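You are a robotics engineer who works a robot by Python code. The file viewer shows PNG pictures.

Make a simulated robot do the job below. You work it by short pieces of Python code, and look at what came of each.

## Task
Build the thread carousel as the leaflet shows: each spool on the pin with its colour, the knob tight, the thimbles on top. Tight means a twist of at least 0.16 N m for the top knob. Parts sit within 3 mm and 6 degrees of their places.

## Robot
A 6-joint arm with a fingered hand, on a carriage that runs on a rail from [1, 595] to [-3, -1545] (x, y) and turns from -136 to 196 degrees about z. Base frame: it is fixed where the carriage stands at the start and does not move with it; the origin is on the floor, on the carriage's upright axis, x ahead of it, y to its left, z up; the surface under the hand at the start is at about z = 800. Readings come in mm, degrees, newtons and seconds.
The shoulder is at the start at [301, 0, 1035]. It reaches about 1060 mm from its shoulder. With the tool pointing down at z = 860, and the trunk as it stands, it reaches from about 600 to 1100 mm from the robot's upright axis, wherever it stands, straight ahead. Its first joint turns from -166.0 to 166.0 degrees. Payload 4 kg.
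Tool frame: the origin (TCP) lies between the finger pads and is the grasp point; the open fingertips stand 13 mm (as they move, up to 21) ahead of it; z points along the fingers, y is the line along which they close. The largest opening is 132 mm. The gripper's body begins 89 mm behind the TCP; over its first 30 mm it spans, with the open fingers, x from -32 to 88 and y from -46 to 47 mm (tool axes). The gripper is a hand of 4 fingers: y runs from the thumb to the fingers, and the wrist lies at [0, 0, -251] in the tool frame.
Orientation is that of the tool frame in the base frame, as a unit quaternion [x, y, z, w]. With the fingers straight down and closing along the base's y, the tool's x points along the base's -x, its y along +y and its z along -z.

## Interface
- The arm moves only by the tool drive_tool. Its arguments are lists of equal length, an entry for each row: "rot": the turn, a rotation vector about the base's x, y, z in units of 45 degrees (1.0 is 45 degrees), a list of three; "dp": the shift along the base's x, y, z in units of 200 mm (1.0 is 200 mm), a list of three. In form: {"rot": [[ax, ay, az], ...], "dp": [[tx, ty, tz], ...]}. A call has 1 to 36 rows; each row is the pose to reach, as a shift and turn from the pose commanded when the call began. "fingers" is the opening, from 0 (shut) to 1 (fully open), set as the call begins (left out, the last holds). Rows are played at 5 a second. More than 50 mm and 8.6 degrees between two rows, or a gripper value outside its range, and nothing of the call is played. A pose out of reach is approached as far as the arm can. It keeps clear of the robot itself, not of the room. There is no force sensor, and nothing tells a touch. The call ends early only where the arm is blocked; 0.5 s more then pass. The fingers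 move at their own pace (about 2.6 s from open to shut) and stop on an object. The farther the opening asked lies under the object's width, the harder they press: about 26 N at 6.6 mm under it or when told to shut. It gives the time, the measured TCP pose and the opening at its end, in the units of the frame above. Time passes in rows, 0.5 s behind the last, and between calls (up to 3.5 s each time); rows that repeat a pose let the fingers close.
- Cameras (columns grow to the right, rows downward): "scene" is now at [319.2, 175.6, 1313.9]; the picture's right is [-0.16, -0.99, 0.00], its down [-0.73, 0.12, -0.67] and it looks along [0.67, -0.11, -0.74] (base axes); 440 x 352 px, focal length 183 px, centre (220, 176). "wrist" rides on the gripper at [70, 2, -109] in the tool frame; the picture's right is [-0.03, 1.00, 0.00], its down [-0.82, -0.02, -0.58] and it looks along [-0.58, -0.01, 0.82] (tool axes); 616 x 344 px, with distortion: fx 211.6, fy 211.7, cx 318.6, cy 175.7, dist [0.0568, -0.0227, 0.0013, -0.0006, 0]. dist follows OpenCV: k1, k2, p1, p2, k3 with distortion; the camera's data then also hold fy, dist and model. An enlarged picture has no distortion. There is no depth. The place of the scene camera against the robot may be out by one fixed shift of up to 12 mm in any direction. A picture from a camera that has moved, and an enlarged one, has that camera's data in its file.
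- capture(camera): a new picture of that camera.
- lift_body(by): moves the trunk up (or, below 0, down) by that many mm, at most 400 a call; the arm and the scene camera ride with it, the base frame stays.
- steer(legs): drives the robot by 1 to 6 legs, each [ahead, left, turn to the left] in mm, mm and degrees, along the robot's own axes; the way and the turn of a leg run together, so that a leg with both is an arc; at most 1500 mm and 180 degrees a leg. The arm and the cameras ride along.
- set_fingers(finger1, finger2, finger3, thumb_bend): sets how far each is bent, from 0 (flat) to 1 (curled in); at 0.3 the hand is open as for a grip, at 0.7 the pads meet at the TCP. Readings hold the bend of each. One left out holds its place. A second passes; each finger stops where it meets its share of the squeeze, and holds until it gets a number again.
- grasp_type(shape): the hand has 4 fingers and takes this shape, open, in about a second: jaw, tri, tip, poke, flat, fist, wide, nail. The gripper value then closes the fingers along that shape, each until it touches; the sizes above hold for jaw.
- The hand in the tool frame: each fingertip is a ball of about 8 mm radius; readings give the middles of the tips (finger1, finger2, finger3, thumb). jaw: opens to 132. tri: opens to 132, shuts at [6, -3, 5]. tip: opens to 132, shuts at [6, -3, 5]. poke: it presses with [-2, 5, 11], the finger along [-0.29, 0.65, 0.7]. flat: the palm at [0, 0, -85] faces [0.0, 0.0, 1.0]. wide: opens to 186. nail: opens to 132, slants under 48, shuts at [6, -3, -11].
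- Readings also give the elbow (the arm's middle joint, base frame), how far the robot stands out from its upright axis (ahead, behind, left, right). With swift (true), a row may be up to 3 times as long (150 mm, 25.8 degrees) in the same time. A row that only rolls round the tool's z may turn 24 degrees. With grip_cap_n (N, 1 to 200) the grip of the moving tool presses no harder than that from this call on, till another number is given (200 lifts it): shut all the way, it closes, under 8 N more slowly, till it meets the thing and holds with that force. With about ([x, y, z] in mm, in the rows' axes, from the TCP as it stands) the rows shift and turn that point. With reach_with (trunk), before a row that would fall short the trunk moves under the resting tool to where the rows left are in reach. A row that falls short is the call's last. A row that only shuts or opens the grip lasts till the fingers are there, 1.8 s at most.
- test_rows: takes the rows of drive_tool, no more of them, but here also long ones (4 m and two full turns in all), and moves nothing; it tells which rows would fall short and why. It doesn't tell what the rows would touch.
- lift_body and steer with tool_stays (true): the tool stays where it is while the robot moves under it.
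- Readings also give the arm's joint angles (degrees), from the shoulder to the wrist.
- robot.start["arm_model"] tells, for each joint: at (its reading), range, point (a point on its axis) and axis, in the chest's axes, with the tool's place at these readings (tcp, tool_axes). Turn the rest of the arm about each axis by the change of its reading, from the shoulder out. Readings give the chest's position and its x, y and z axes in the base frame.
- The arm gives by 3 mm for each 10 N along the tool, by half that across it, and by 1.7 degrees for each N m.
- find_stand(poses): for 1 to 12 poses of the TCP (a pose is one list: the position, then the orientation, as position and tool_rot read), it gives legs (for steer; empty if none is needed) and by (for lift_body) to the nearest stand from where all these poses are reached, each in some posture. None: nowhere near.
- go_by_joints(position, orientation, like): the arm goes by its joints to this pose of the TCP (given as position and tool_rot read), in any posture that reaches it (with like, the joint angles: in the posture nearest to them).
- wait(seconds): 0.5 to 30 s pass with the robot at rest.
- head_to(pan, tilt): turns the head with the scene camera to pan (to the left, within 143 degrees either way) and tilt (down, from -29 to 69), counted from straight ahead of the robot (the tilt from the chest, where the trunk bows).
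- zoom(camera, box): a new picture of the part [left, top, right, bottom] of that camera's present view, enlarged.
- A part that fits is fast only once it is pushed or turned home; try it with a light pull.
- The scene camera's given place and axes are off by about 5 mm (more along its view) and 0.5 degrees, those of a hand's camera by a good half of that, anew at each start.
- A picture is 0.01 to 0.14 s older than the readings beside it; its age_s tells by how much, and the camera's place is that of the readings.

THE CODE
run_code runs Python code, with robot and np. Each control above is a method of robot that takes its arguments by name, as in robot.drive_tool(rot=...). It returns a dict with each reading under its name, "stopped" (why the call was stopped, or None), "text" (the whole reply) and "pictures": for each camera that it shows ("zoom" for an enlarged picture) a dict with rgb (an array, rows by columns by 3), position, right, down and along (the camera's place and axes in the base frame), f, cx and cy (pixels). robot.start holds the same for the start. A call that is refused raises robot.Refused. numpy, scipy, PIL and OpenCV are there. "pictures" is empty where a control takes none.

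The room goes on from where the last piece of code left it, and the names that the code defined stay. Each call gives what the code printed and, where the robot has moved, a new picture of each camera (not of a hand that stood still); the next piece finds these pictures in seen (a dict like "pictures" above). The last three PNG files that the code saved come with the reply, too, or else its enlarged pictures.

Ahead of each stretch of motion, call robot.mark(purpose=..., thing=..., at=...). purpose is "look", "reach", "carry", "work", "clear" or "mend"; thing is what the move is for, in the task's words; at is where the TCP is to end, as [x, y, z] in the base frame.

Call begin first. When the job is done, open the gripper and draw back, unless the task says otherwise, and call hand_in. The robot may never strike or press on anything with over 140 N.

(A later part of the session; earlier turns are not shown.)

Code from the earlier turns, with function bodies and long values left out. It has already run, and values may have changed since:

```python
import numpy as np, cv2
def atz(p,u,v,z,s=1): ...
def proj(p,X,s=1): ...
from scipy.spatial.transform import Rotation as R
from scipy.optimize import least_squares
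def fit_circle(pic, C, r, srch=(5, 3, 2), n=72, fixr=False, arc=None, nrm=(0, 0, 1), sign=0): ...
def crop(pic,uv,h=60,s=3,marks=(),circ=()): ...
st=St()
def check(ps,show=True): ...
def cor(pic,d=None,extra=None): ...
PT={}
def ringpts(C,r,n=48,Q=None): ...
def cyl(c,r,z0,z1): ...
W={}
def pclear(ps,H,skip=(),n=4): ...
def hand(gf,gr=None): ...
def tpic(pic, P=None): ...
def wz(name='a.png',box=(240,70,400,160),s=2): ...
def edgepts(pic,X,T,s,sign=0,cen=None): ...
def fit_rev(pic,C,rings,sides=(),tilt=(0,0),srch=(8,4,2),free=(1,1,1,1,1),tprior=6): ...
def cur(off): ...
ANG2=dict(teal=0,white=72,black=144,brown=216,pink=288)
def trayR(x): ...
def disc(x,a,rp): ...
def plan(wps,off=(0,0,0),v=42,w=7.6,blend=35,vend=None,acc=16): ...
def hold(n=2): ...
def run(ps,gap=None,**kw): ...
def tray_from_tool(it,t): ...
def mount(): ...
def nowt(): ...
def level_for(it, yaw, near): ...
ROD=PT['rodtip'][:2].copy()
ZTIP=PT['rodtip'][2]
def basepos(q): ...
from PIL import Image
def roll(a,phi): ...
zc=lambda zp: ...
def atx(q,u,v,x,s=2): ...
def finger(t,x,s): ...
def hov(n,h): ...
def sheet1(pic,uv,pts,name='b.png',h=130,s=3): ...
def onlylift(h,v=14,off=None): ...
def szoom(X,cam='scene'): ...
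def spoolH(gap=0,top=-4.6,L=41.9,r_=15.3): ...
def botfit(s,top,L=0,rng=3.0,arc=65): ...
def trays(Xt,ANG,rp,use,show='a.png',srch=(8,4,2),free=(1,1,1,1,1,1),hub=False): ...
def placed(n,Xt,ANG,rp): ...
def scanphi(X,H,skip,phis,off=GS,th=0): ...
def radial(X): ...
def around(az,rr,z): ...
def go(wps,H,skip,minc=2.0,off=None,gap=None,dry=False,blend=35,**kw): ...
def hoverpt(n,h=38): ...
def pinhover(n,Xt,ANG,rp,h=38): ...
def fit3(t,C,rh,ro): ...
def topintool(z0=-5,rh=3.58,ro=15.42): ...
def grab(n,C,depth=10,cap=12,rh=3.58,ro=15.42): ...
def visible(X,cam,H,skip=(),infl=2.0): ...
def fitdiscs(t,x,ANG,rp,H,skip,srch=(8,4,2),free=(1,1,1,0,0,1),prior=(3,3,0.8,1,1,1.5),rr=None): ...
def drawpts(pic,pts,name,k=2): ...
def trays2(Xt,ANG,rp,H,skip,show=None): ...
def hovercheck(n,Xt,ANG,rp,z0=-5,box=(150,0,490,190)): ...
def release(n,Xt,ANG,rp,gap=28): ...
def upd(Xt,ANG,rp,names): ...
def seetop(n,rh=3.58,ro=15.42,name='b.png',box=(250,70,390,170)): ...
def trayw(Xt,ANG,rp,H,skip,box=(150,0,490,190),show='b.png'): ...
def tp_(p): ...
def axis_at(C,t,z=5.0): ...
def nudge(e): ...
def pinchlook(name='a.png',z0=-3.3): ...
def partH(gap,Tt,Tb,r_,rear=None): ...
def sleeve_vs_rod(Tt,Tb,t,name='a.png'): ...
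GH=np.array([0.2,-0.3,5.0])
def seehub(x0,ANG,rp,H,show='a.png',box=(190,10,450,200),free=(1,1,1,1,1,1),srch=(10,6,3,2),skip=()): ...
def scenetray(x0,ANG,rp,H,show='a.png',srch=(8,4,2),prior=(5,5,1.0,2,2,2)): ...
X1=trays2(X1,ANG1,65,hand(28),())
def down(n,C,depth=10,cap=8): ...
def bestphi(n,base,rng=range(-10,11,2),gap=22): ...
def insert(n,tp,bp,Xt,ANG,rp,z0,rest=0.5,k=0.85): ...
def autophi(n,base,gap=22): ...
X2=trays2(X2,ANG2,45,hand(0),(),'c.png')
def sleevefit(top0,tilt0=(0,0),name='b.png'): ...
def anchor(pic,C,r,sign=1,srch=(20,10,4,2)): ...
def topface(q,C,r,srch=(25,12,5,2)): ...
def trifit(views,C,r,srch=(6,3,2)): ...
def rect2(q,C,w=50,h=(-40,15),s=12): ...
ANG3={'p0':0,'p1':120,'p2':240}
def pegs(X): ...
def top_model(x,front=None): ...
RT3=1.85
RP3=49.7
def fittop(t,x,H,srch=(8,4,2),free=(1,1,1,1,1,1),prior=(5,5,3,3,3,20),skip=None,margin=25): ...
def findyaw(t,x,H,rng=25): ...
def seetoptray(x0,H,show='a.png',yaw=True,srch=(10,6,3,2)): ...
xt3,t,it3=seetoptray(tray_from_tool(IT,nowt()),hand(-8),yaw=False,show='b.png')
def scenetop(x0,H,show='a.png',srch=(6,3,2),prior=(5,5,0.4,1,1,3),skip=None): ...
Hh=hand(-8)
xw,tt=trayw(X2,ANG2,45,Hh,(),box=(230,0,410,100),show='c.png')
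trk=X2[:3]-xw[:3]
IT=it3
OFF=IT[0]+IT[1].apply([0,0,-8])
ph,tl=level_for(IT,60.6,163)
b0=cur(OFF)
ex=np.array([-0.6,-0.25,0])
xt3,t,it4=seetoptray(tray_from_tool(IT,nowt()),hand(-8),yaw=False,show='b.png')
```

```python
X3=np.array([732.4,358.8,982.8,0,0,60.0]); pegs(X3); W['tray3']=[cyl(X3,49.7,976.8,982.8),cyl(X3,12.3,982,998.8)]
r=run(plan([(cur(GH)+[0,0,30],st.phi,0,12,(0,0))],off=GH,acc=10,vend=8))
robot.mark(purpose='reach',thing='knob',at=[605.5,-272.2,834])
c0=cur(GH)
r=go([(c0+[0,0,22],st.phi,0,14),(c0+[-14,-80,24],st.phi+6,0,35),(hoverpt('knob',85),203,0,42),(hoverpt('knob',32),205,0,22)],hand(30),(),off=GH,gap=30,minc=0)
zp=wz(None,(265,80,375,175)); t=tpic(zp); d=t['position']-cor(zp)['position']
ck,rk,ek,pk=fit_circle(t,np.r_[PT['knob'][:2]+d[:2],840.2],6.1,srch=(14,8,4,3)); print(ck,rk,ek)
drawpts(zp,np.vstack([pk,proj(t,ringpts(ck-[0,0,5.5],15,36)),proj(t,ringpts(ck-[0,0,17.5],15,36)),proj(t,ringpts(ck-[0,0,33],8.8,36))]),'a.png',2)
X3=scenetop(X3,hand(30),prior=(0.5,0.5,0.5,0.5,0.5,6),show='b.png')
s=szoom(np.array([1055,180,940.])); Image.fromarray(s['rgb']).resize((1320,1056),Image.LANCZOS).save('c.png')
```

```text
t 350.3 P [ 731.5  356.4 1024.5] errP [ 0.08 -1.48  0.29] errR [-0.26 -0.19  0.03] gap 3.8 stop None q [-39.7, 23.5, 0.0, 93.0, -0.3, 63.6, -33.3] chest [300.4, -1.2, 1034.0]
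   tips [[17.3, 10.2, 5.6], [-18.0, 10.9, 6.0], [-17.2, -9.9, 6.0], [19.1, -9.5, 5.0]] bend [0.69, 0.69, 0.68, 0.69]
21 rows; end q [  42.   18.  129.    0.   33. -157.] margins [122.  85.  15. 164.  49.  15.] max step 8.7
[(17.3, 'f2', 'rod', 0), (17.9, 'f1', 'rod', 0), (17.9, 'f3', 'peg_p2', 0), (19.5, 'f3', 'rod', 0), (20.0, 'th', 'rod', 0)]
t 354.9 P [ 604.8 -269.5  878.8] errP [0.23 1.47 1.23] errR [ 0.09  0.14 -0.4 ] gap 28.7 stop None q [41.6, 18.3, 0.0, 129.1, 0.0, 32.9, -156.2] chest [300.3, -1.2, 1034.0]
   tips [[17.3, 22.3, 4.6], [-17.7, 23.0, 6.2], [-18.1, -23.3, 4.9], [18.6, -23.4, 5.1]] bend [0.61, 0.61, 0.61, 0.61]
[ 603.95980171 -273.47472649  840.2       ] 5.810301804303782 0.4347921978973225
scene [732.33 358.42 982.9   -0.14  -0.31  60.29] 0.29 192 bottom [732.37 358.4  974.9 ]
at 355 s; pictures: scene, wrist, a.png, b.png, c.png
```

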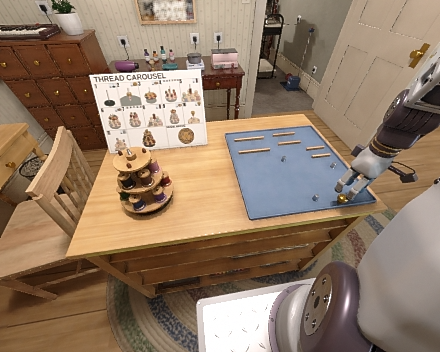

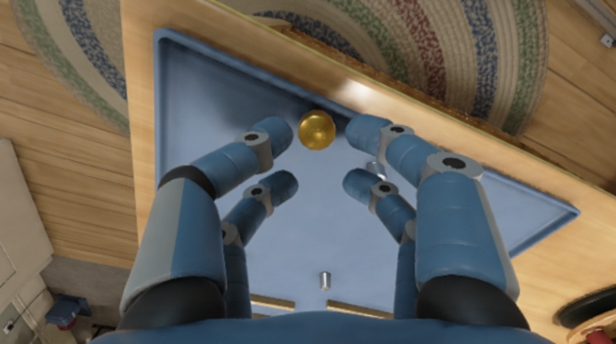

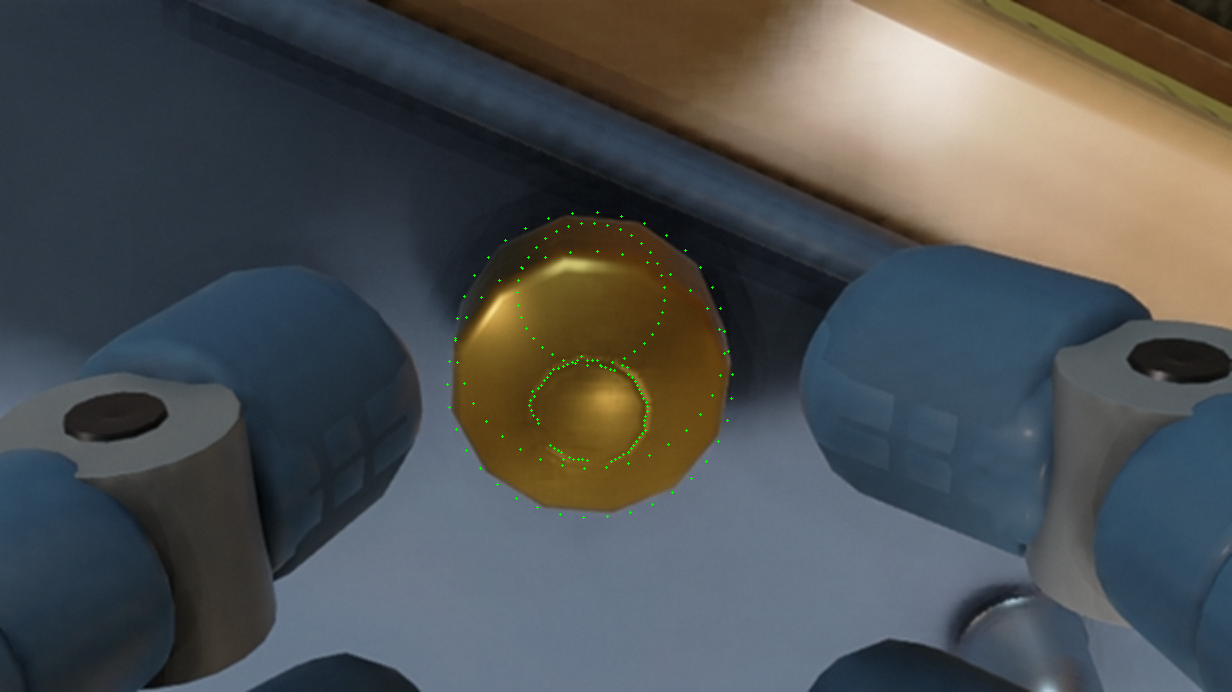

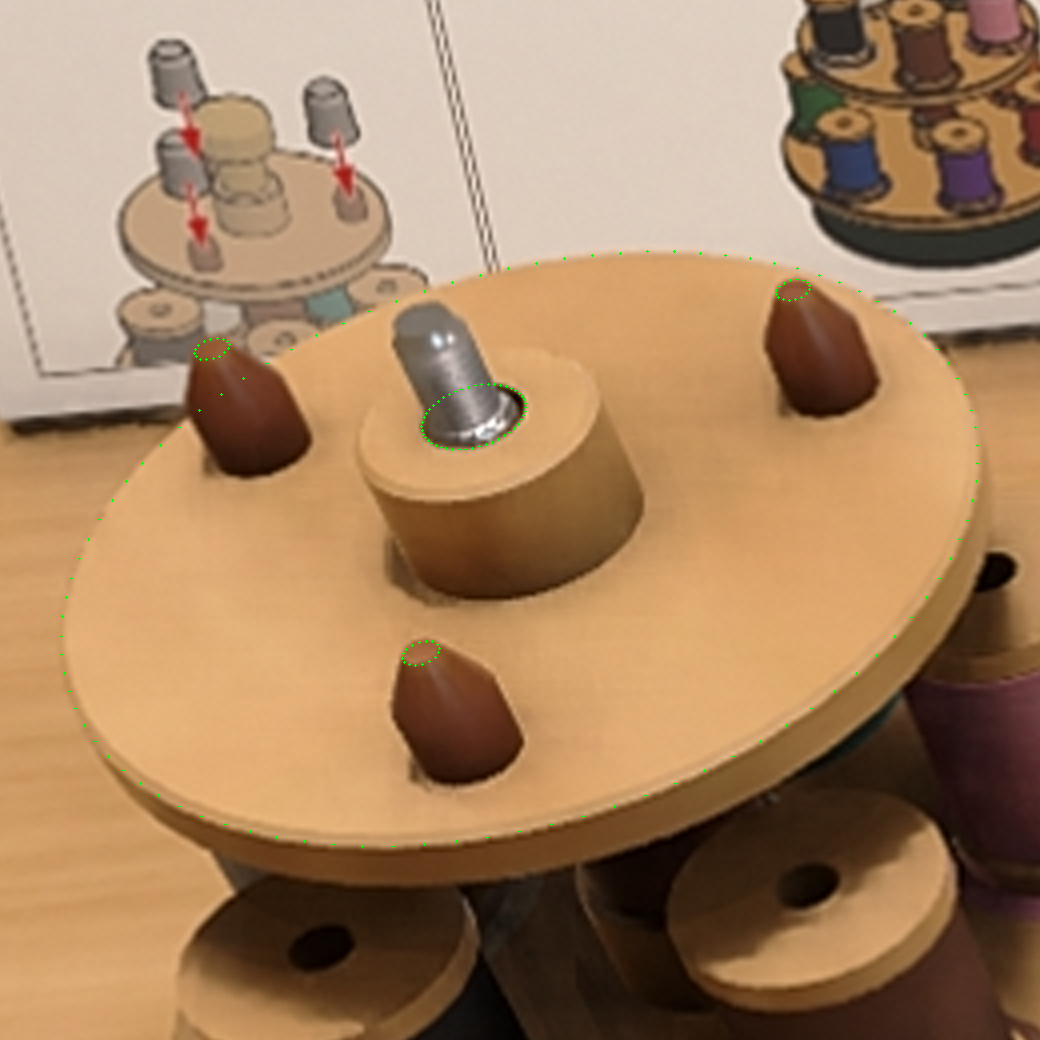

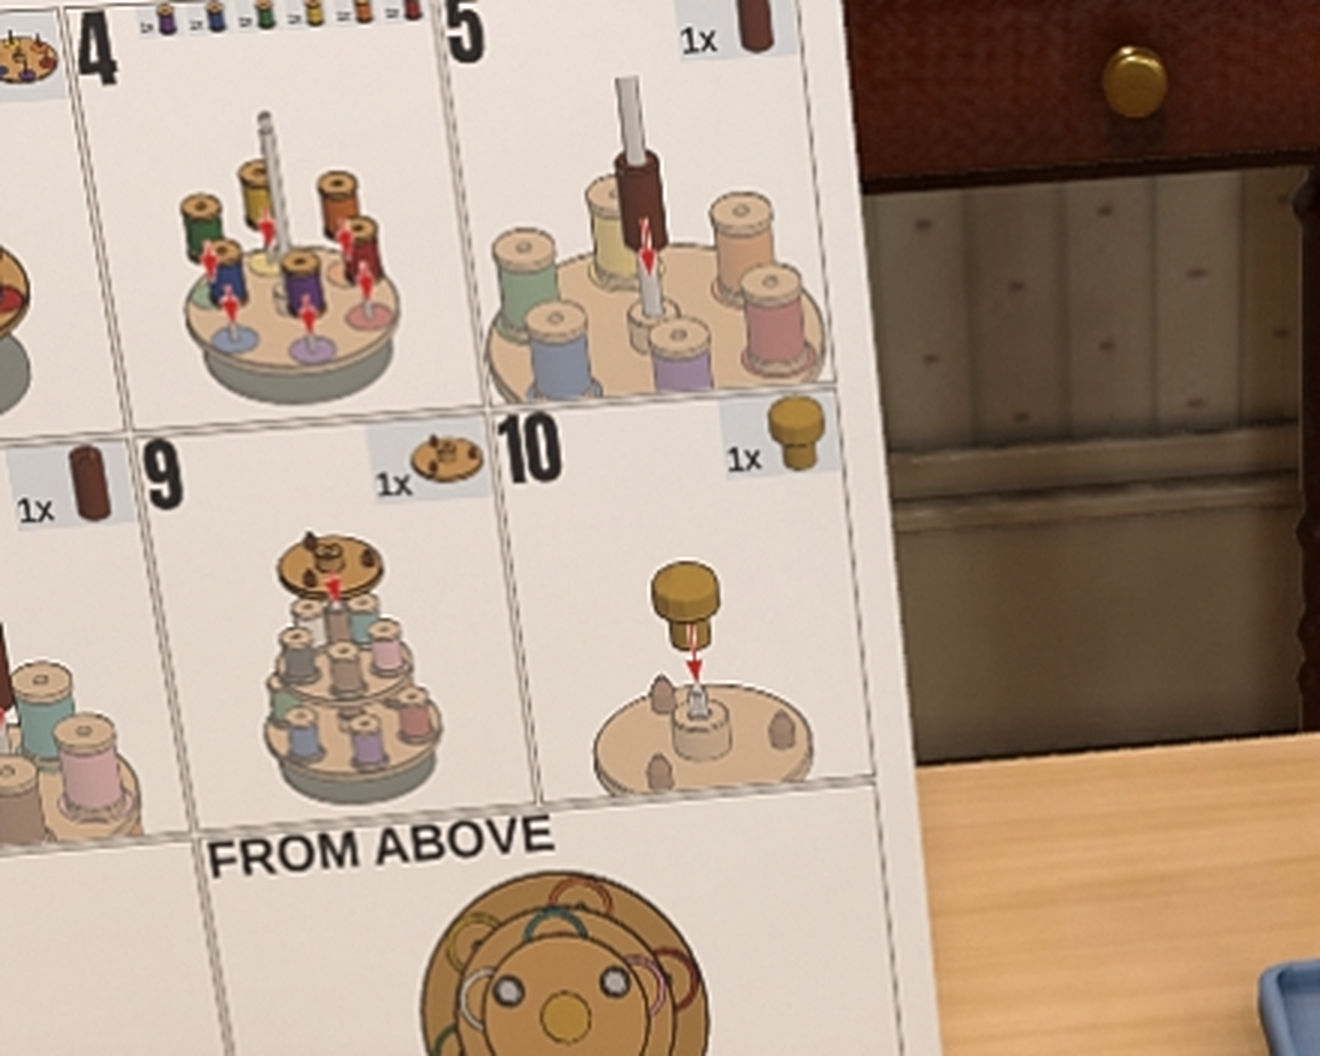

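```python
print(st.P,st.phi,st.th,st.tl); print(st.r['text'][:1500])
zp=wz(None,(230,40,410,200)); Image.fromarray(zp['rgb']).save('a.png')
s=szoom(PT['knob']); Image.fromarray(s['rgb']).save('b.png')
```

```text
[ 604.57296317 -270.97191213  877.57156306] 205.0 0.0 [0. 0.]
time_s: 354.9
position: [604.8, -269.5, 878.8]
tool_rot: [-0.213, 0.977, 0.001, -0.001]
finger_gap: 28.7
shape: jaw
bend: [0.61, 0.61, 0.61, 0.61]
fingertips: [[17.3, 22.3, 4.6], [-17.7, 23.0, 6.2], [-18.1, -23.3, 4.9], [18.6, -23.4, 5.1]]
joint angles: [41.6, 18.3, 0.0, 129.1, 0.0, 32.9, -156.2]
elbow: [428.2, -113.2, 1425.5]
joints allow a turn about the tool's z of: [330.0, -10.0]
trunk travel left (down, up): [-350.0, 278.0]
robot x, y, heading: [-3.7, -0.2, 0.1]
stands out: [670.0, 300.0, 825.0, 1775.0]
chest position: [300.3, -1.2, 1034.0]
chest axes: [[1.0, 0.0, 0.0001], [0.0, 1.0, 0.0], [-0.0001, 0.0, 1.0]]
head pan, tilt: [-9.2, 47.6]
at 355 s; pictures: a.png, b.png
```

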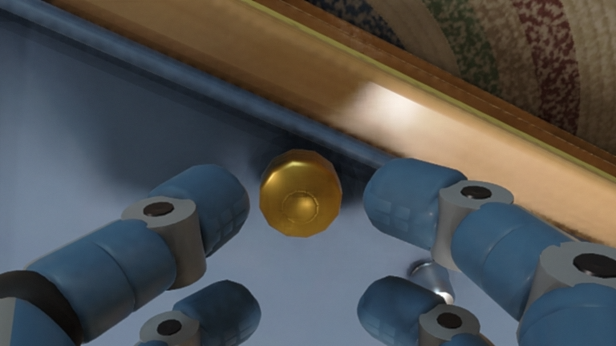

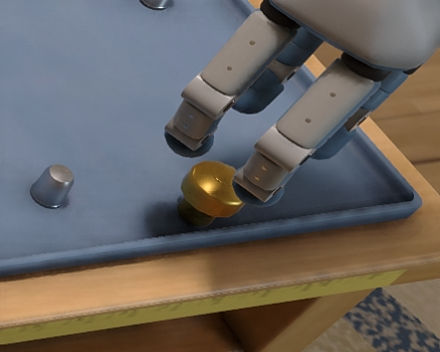

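```python
tg=ck+[0,0,-11.6]
robot.mark(purpose='reach',thing='knob',at=(tg-st.Q.apply(GH)).round(1).tolist())
ps=plan([(tg,205,0,14)],off=GH,acc=8); check(ps); print(pclear(ps,hand(30),skip=('table',),n=5))
r=run(ps)
zp=wz(None,(268,120,370,200)); t=tpic(zp)
C,rr,e,p=fit_circle(t,ck,5.9,srch=(10,5,3))
print(C,rr,e,t['Qt'].inv().apply(C-st.P))
sheet1(zp,proj(t,C)[0],p,'a.png',h=170,s=2)
s=szoom(PT['knob']); Image.fromarray(s['rgb']).resize((880,704),Image.LANCZOS).save('b.png')
```

```text
5 rows; end q [  42.   24.  130.   -0.   26. -157.] margins [122.  94.  17. 164.  83.  15.] max step 1.8
[(4.2, 'f2', 'knob', 4), (4.5, 'f3', 'knob', 3), (6.3, 'f1', 'knob', 4), (6.4, 'th', 'knob', 3), (6.5, 'th', 'rim', 4)]
t 356.2 P [ 605.  -272.5  833.9] errP [0.99 0.62 0.3 ] errR [ 0.09  0.14 -0.4 ] gap 28.7 stop None q [41.9, 24.0, 0.0, 130.0, 0.0, 26.2, -156.5] chest [300.4, -1.2, 1034.0]
   tips [[17.3, 22.3, 4.6], [-17.7, 23.0, 6.2], [-18.1, -23.3, 4.9], [18.6, -23.4, 5.1]] bend [0.61, 0.61, 0.61, 0.61]
[ 603.03727728 -271.69893807  840.2       ] 5.373945579660811 0.6332256797842366 [ 0.30235876  1.71362123 -6.59554619]
at 356 s; pictures: scene, wrist, a.png, b.png
```

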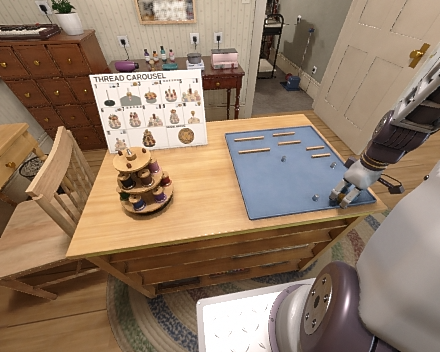

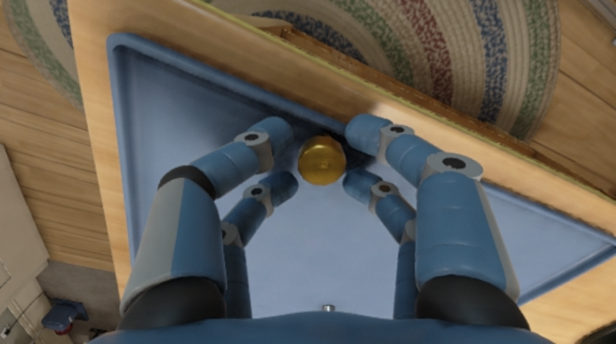

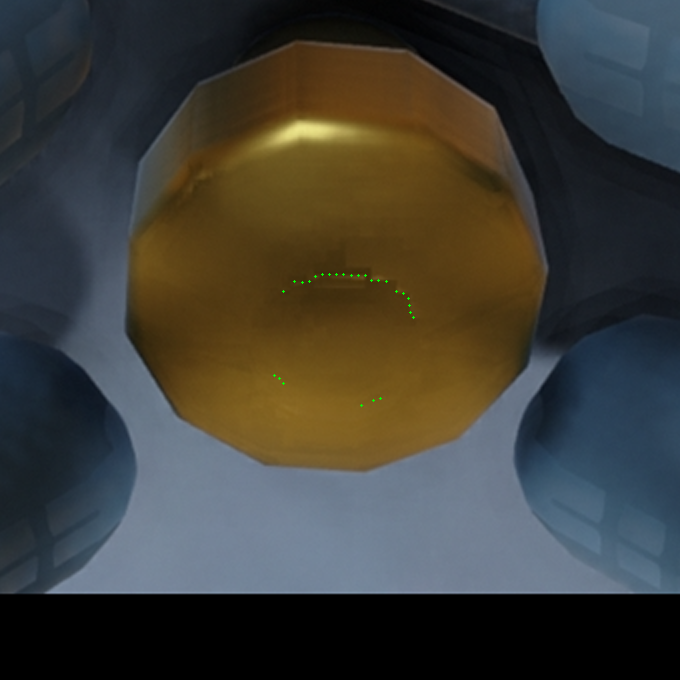

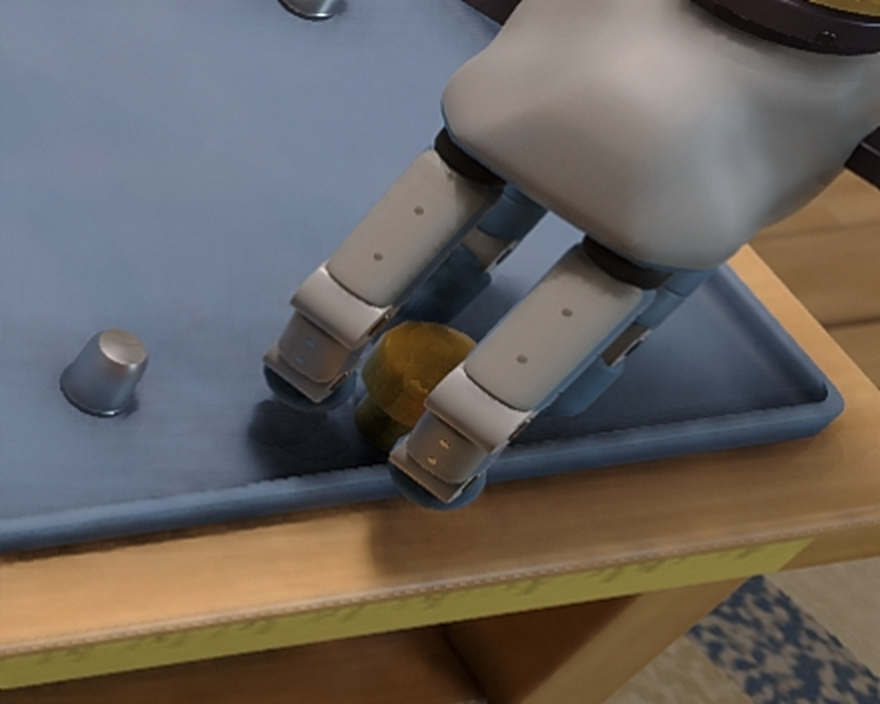

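```python
uvc=proj(t,C)[0]; u0,v0=int(uvc[0]),int(uvc[1])
def uncrop(p,u0,v0,h=170,s=2): return np.array([(p[0]-(s-1)/2)/s+u0-h,(p[1]-(s-1)/2)/s+v0-h])
low=[(138,160),(198,81),(297,41),(410,50),(495,108)]
up=[(126,330),(178,416),(266,464),(367,470),(461,436),(526,366),(547,268)]
for nm,L,z in(('low',low,840.2-17.5),('up',up,840.2-5.5)):
    X=np.array([atz(t,*uncrop(p,u0,v0),z) for p in L])
    so=least_squares(lambda x:np.hypot(X[:,0]-x[0],X[:,1]-x[1])-x[2],[604,-272,15])
    print(nm,so.x.round(2),np.abs(so.fun).max().round(2),np.degrees(np.arctan2(X[:,1]-so.x[1],X[:,0]-so.x[0])).round(1),np.linalg.norm(np.diff(X,axis=0),axis=1).round(2))
```

```text
low [ 604.36 -271.64   15.41] 0.06 [ -88.6 -118.3 -147.6 -178.   152.7] [7.92 7.78 8.08 7.81]
up [ 603.77 -271.84   14.94] 0.12 [-58.9 -26.7   3.5  32.8  62.2  92.  124.3] [8.29 7.79 7.58 7.58 7.65 8.31]
at 356 s; pictures: none, as the robot has not moved
```

```python
e=t['Qt'].inv().apply(np.array([604.05,-271.75,828.6])-st.P)-GH; print(e)
run(nudge(e))
r=run(hold(7),gap=0,grip_cap_n=14)
zp=wz(None,(268,120,370,200)); t=tpic(zp)
Image.fromarray(zp['rgb']).resize((1232,2*zp['rgb'].shape[0]),Image.LANCZOS).save('a.png')
s=szoom(PT['knob']); Image.fromarray(s['rgb']).resize((880,704),Image.LANCZOS).save('b.png')
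```

```text
[-0.80296325  1.5172591   0.00282573]
t 356.7 P [ 605.6 -271.4  834.3] errP [1.5 0.  0.7] errR [ 0.09  0.14 -0.4 ] gap 28.7 stop None q [41.7, 23.9, 0.0, 130.2, -0.1, 26.1, -156.2] chest [300.3, -1.2, 1034.0]
   tips [[17.3, 22.3, 4.6], [-17.7, 23.0, 6.2], [-18.1, -23.3, 4.9], [18.6, -23.4, 5.1]] bend [0.61, 0.61, 0.61, 0.61]
t 359.3 P [ 605.6 -271.5  834. ] errP [ 1.5 -0.1  0.4] errR [ 0.09  0.14 -0.4 ] gap 4.4 stop None q [41.7, 23.9, 0.0, 130.2, -0.1, 26.0, -156.3] chest [300.4, -1.2, 1034.0]
   tips [[17.7, 8.4, 4.1], [-18.1, 5.5, 3.8], [-18.5, -7.3, 4.1], [19.3, -8.8, 4.1]] bend [0.7, 0.71, 0.71, 0.68]
at 359 s; pictures: scene, wrist, a.png, b.png
```

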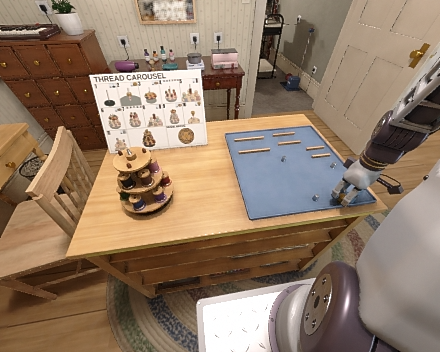

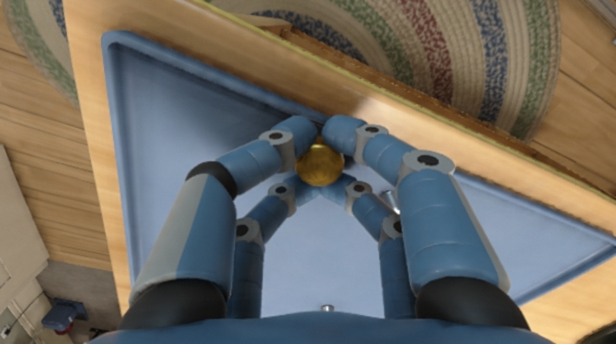

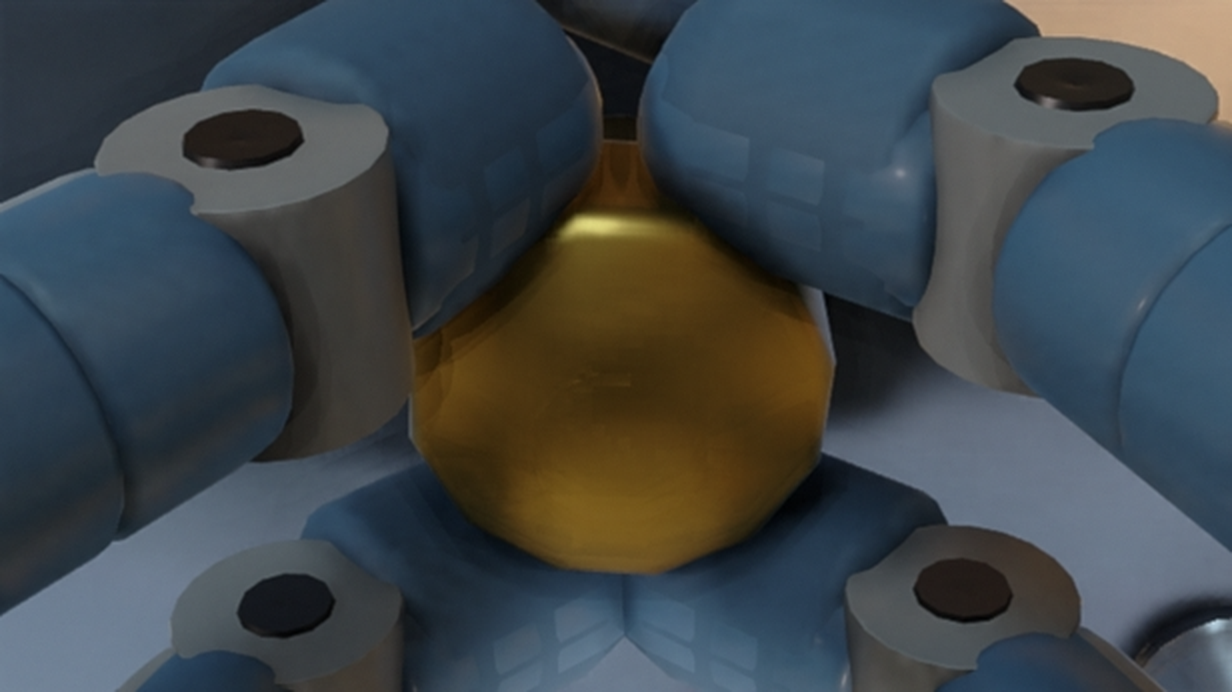

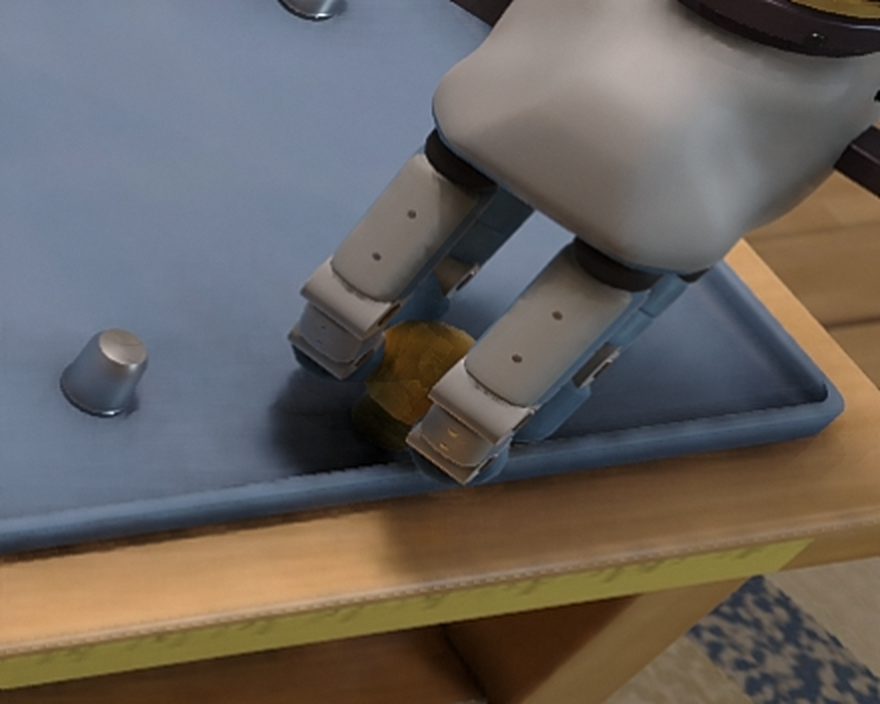

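```python
def knobmodel(x,Qt,P,idx=range(12),R_=14.95,n=5):
    # x: centre of upper ring in the tool frame, yaw(deg, tool), tilt x,y
    Q=R.from_rotvec(np.radians([x[4],x[5],0])); a=np.radians(x[3]+30*np.arange(13)); V=np.stack([R_*np.cos(a),R_*np.sin(a),0*a],1)
    u=np.linspace(0.2,0.8,n); X=np.concatenate([V[i]+u[:,None]*(V[i+1]-V[i]) for i in idx]); T=np.concatenate([np.tile((V[i+1]-V[i])/np.linalg.norm(V[i+1]-V[i]),(n,1)) for i in idx])
    return P+Qt.apply(x[:3]+Q.apply(X)),Qt.apply(Q.apply(T))
def fitknob(x0,free=(1,1,1,1,0,0),show='a.png',yawscan=True):
    zp=wz(None,(268,130,370,200)); t=tpic(zp); best=None; free=np.array(free,bool)
    for yw in (np.arange(-15,15,5) if yawscan else [0]):
        x=np.array(x0,float); x[3]+=yw
        idx=[i for i in range(12) if abs((x[3]+30*i+15)%360-180)<100]
        for s in(12,6,3,2):
            X,T=knobmodel(x,t['Qt'],st.P,idx); pts,N,ok=edgepts(t,X,T,s)
            def res(y):
                xx=x.copy(); xx[free]=y; return np.r_[((proj(t,knobmodel(xx,t['Qt'],st.P,idx)[0])-pts)*N).sum(1)[ok],(xx[2]-x0[2])*0.3]
            so=least_squares(res,x[free],loss='cauchy',f_scale=0.5); x[free]=so.x
        c=np.mean(np.log1p((so.fun/0.5)**2))
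        if best is None or c<best[0]: best=(c,x.copy(),idx,float(np.median(np.abs(so.fun))))
    c,x,idx,e=best; print('knob in tool',x.round(2),round(c,2),round(e,2))
    if show: drawpts(zp,proj(t,knobmodel(x,t['Qt'],st.P,range(12))[0]),show)
    return x,t
K0,t=fitknob([0,0,-1.1,0,0,0],show=None)
robot.mark(purpose='carry',thing='knob',at=[732.3,359.1,1025.5])
r=run(onlylift(36))
K1,t=fitknob(K0)
s=szoom(cur(GH)); Image.fromarray(s['rgb']).resize((880,704),Image.LANCZOS).save('b.png')
```

```text
knob in tool [-0.18  0.02 -1.72 20.56  0.    0.  ] 0.71 0.36
t 360.6 P [ 604.4 -271.2  870.3] errP [0.3 0.2 0.7] errR [ 0.09  0.14 -0.4 ] gap 2.6 stop None q [41.7, 19.2, 0.0, 129.3, 0.0, 31.6, -156.3] chest [300.4, -1.2, 1034.0]
   tips [[18.1, 7.0, 4.5], [-17.6, 5.1, 4.0], [-18.5, -7.5, 4.5], [20.2, -6.5, 2.2]] bend [0.71, 0.72, 0.71, 0.69]
knob in tool [-0.48 -0.77 -1.95 18.41  0.    0.  ] 0.51 0.28
at 361 s; pictures: scene, wrist, a.png, b.png
```

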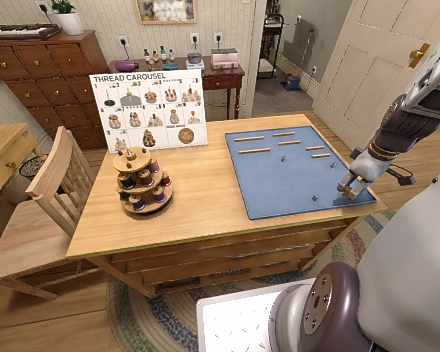

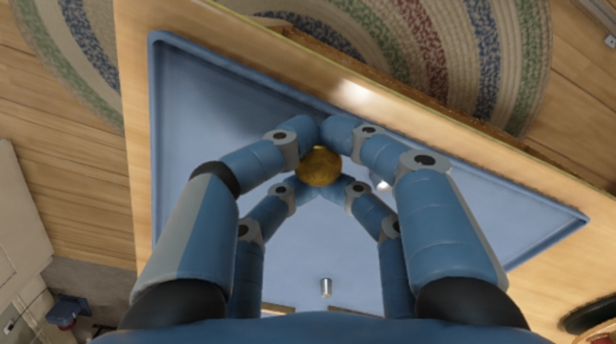

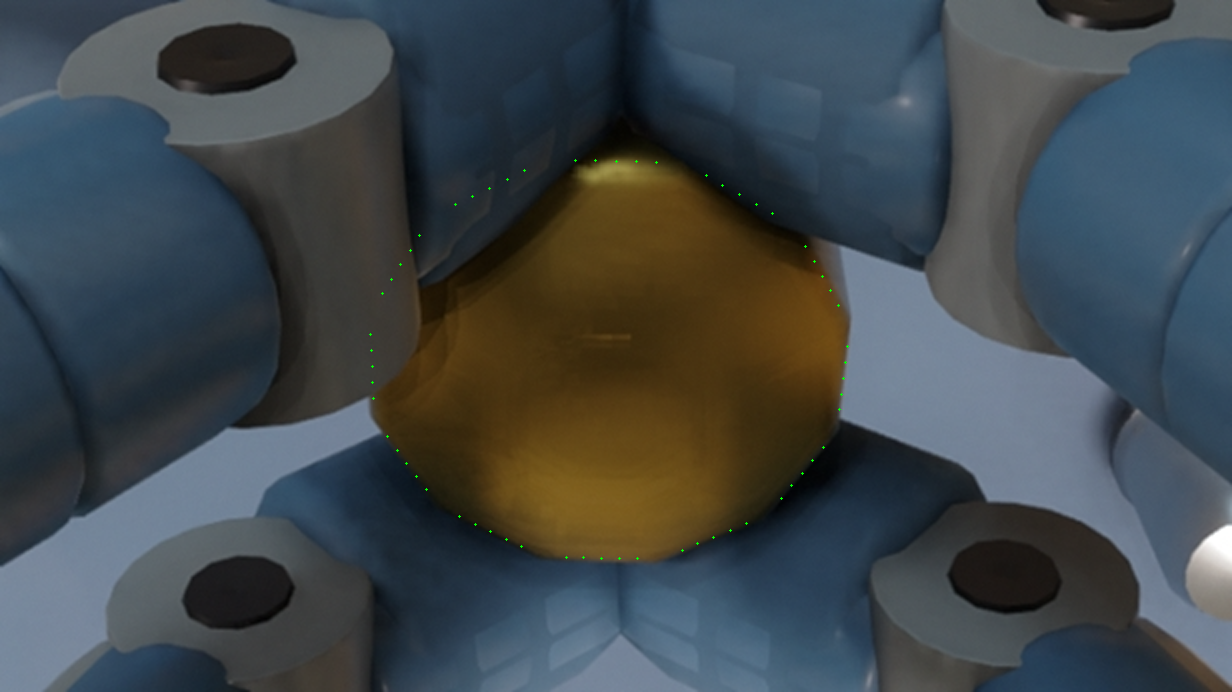

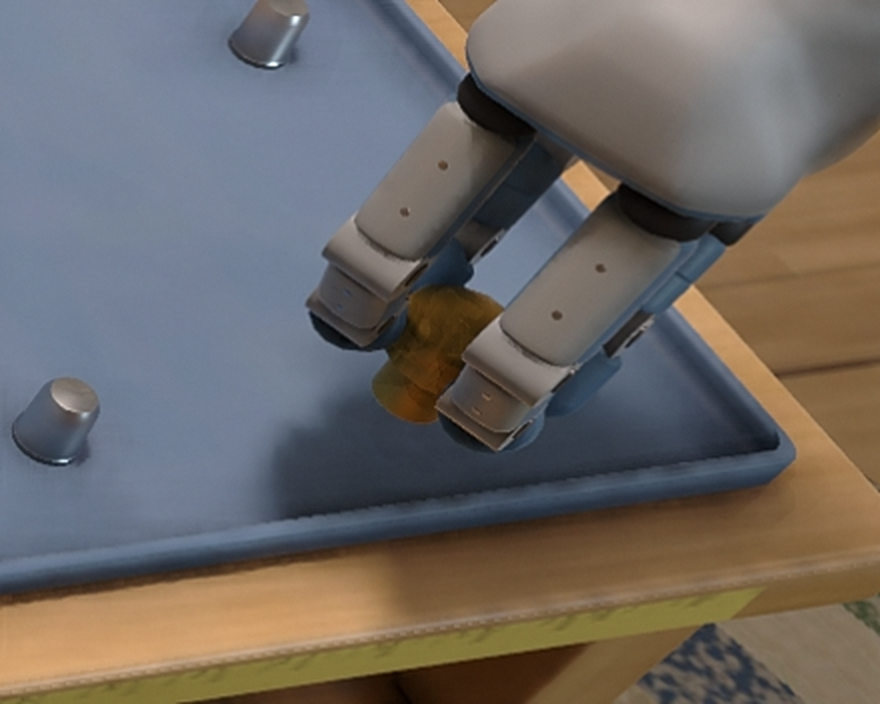

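```python
KG=np.array([-0.4,-0.6,25.6])  # knob's bottom centre in the tool frame
Hk=hand(0); Hk['part']=np.array([[0,0,4,15],[0,0,16.8,8.8]])
hv=np.array([ROD[0],ROD[1],ZTIP+8])-1.0*radial(ROD)
c0=cur(KG)
wps=[(c0+[15,25,110],210,0,36),(np.array([690,130,1050]),262,0,45),(hv+[-6,-40,32],291,0,22),(hv+[0,0,16],295,0,10),(hv,295,0,6)]
ps=go(wps,Hk,skip=('knob','table'),off=KG,dry=True,blend=70,acc=8)
for p in ps: print((p[0]+p[1].apply(KG)).round(0),round(p[2],1))
```

```text
31 rows; end q [ -40.   23.   91.    0.   67. -165.] margins [123.  82.  18. 164.  46.   7.] max step 6.0
[(8.0, 'part', 'rod', 92), (21.9, 'part', 'tray3', 92), (23.4, 'f3', 'rod', 92), (24.0, 'th', 'rod', 92), (24.1, 'f2', 'rod', 92)]
[ 606. -270.  851.] 205.3
[ 607. -267.  864.] 205.9
[ 610. -262.  885.] 206.9
[ 614. -256.  914.] 208.2
[ 620. -238.  944.] 211.0
[ 627. -206.  964.] 215.6
[ 634. -170.  974.] 220.6
[ 641. -133.  983.] 225.7
[648. -96. 992.] 230.8
[ 655.  -59. 1002.] 235.9
[ 662.  -22. 1011.] 241.0
[ 669.   15. 1021.] 246.1
[ 675.   52. 1030.] 251.2
[ 682.   89. 1039.] 256.4
[ 689.  122. 1045.] 261.2
[ 694.  151. 1048.] 265.4
[ 699.  176. 1050.] 269.2
[ 703.  198. 1051.] 272.4
[ 707.  218. 1051.] 275.5
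[ 710.  237. 1052.] 278.5
[ 714.  257. 1052.] 281.6
[ 718.  277. 1052.] 284.6
[ 721.  297. 1052.] 287.6
[ 725.  315. 1051.] 290.2
[ 727.  328. 1049.] 291.9
[ 728.  338. 1045.] 292.9
[ 730.  346. 1042.] 293.8
[ 731.  355. 1038.] 294.6
[ 731.  358. 1032.] 295.0
[ 732.  358. 1026.] 295.0
[ 732.  358. 1021.] 295.0
at 361 s; pictures: none, as the robot has not moved
```

```python
r=run(ps); assert not r['stopped']
K2,t=fitknob(K1,yawscan=False)
s=szoom([ROD[0],ROD[1],1025]); q=cor(s)
Image.fromarray(rect2(q,[ROD[0],ROD[1],ZTIP],w=70,h=(-30,45),s=12)).save('b.png')
```

```text
t 367.1 P [ 731.   356.9 1046.5] errP [-0.13 -0.98  0.16] errR [ 0.1  -0.06 -0.25] gap 1.8 stop None q [-39.7, 22.3, 0.0, 91.2, 0.2, 66.3, -165.1] chest [300.4, -1.2, 1034.0]
   tips [[18.1, 7.0, 4.5], [-17.9, 3.4, 5.0], [-18.5, -7.5, 4.5], [20.2, -6.5, 2.2]] bend [0.71, 0.72, 0.71, 0.69]
knob in tool [-0.65 -1.44 -1.55 18.1   0.    0.  ] 0.67 0.39
at 367 s; pictures: scene, wrist, a.png, b.png
```

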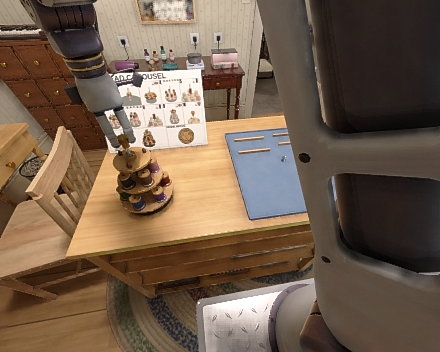

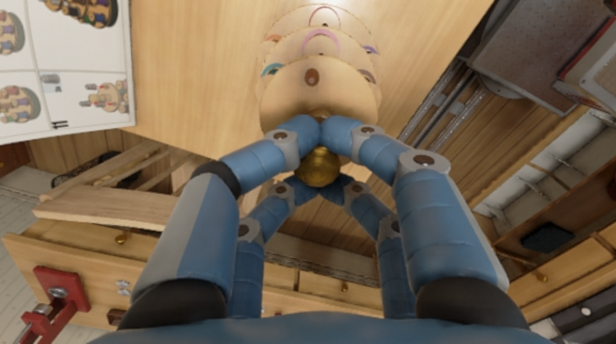

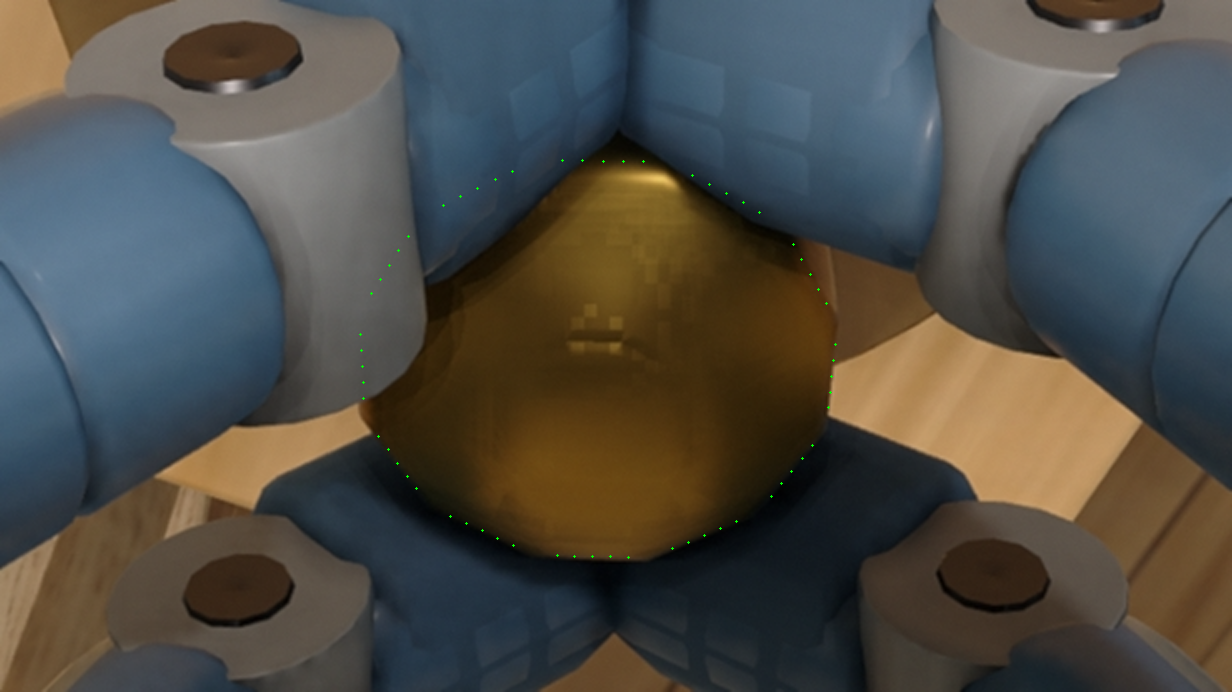

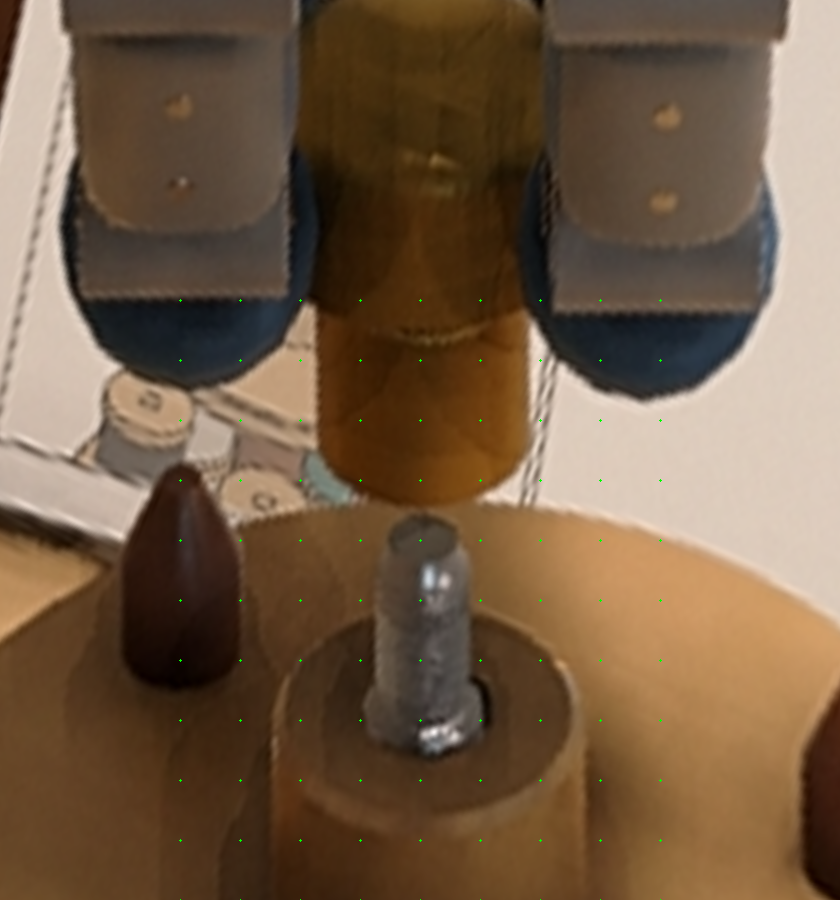

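```python
print(X1,X2,X3)
xw,t=trayw(X2,ANG2,45,Hk,('knob',),box=(220,0,420,140),show='a.png')
```

```text
[732.47612406 359.05343602 842.56211668  -0.02798032  -0.09154968
 106.97956402] [732.76358853 358.4395409  913.10482808  -0.08498132  -0.1258641
   1.22534821] [732.32754865 358.42105703 982.90000732  -0.14280958  -0.30648077
  60.29255401]
tray(cmd) [733.07 356.95 912.8   -0.08  -0.13   1.42] 0.14 69 tracking [-0.3   1.49  0.31]
at 367 s; pictures: a.png
```

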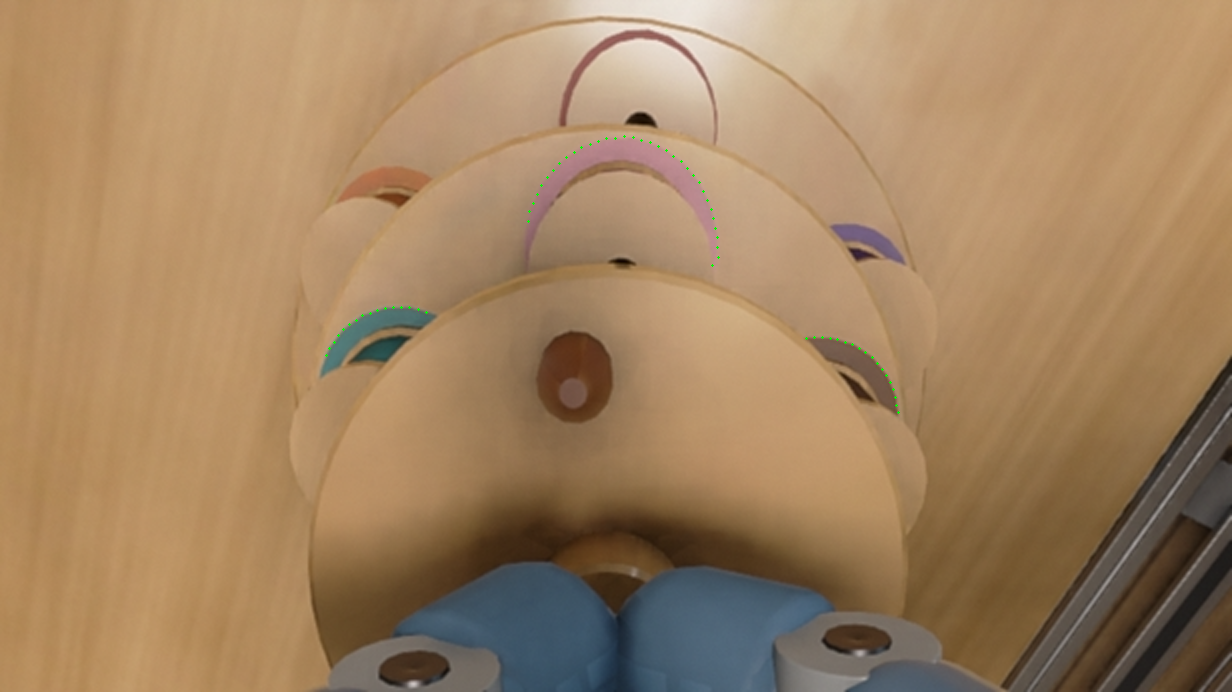

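```python
def toprim(x0,show='a.png',box=(245,45,395,130)):
    zp=wz(None,box); t=tpic(zp); x=np.array(x0,float); a=np.radians(st.phi+np.linspace(-100,100,70))
    E=np.stack([np.cos(a),np.sin(a),0*a],1); T=np.stack([-np.sin(a),np.cos(a),0*a],1)
    b=np.linspace(0,2*np.pi,16,endpoint=False); Eb=np.stack([np.cos(b),np.sin(b),0*b],1); Tb=np.stack([-np.sin(b),np.cos(b),0*b],1)
    pe=[an for an in ANG3.values() if abs((x[5]+an-st.phi+180)%360-180)<75]
    def model(x):
        Q=R.from_rotvec(np.radians([x[3],x[4],0]))
        return np.vstack([x[:3]+Q.apply(RP3*E+[0,0,-0.9])]+[disc(x,an,36.9)+[0,0,14.8]+RT3*Eb for an in pe]),np.vstack([T]+[Tb]*len(pe))
    free=np.array([1,1,1,0,0,1],bool)
    for s in(7,4,2):
        X,TT=model(x); pts,N,ok=edgepts(t,X,TT,s)
        def res(y):
            xx=x.copy(); xx[free]=y; return np.r_[((proj(t,model(xx)[0])-pts)*N).sum(1)[ok],(xx[2]-x0[2])/0.3,(xx[5]-x0[5])/20]
        so=least_squares(res,x[free],loss='cauchy',f_scale=0.6 if s<5 else 2); x[free]=so.x
    print('top tray (cmd)',x.round(2),round(float(np.median(np.abs(so.fun))),2),'tracking',(X3[:3]-x[:3]).round(2))
    if show: drawpts(zp,proj(t,model(x)[0]),show)
    return x,t
print(RP3,RT3)
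x3,t=toprim(X3+[0.3,-1.4,-0.3,0,0,0])
kc=st.P+t['Qt'].apply(K2[:3]); print('knob upper ring cmd',kc.round(2),'Qt err',(t['Qt']*st.Q.inv()).as_rotvec(degrees=True).round(2))
s=szoom([ROD[0],ROD[1],1022]); q=cor(s)
C_,tl_,e,p,mp=fit_rev(q,[ROD[0],ROD[1],ZTIP+8],[(8.8,0,-75,75,0)],sides=[(8.8,1,10)],free=(1,1,0,0,0),srch=(5,3,2)); print('stem',C_.round(2),e)
Cr,rr,e,p2=fit_circle(q,[ROD[0],ROD[1],ZTIP],2.85,srch=(3,2),fixr=True); print('tip',Cr.round(2),e)
Cr2,_,e,p3,mp3=fit_rev(q,[ROD[0],ROD[1],ZTIP],[(2.85,0,110,250,0)],sides=[(3.9,-12,-4)],free=(1,1,0,0,0),srch=(3,2)); print('tip2',Cr2.round(2),e)
Image.fromarray(crop(s,proj(q,[ROD[0],ROD[1],1020])[0],60,8,[mp,mp3])).save('b.png')
```

```text
49.7 1.85
top tray (cmd) [732.57 356.71 983.4   -0.14  -0.31  60.41] 0.24 tracking [-0.24  1.72 -0.5 ]
knob upper ring cmd [ 732.17  359.07 1047.89] Qt err [ 0.23 -0.12 -0.28]
stem [ 733.4   359.42 1020.74] 0.11
tip [ 732.57  359.04 1012.74] 0.1918249806966011
tip2 [ 732.86  359.25 1012.74] 0.18
at 367 s; pictures: a.png, b.png
```

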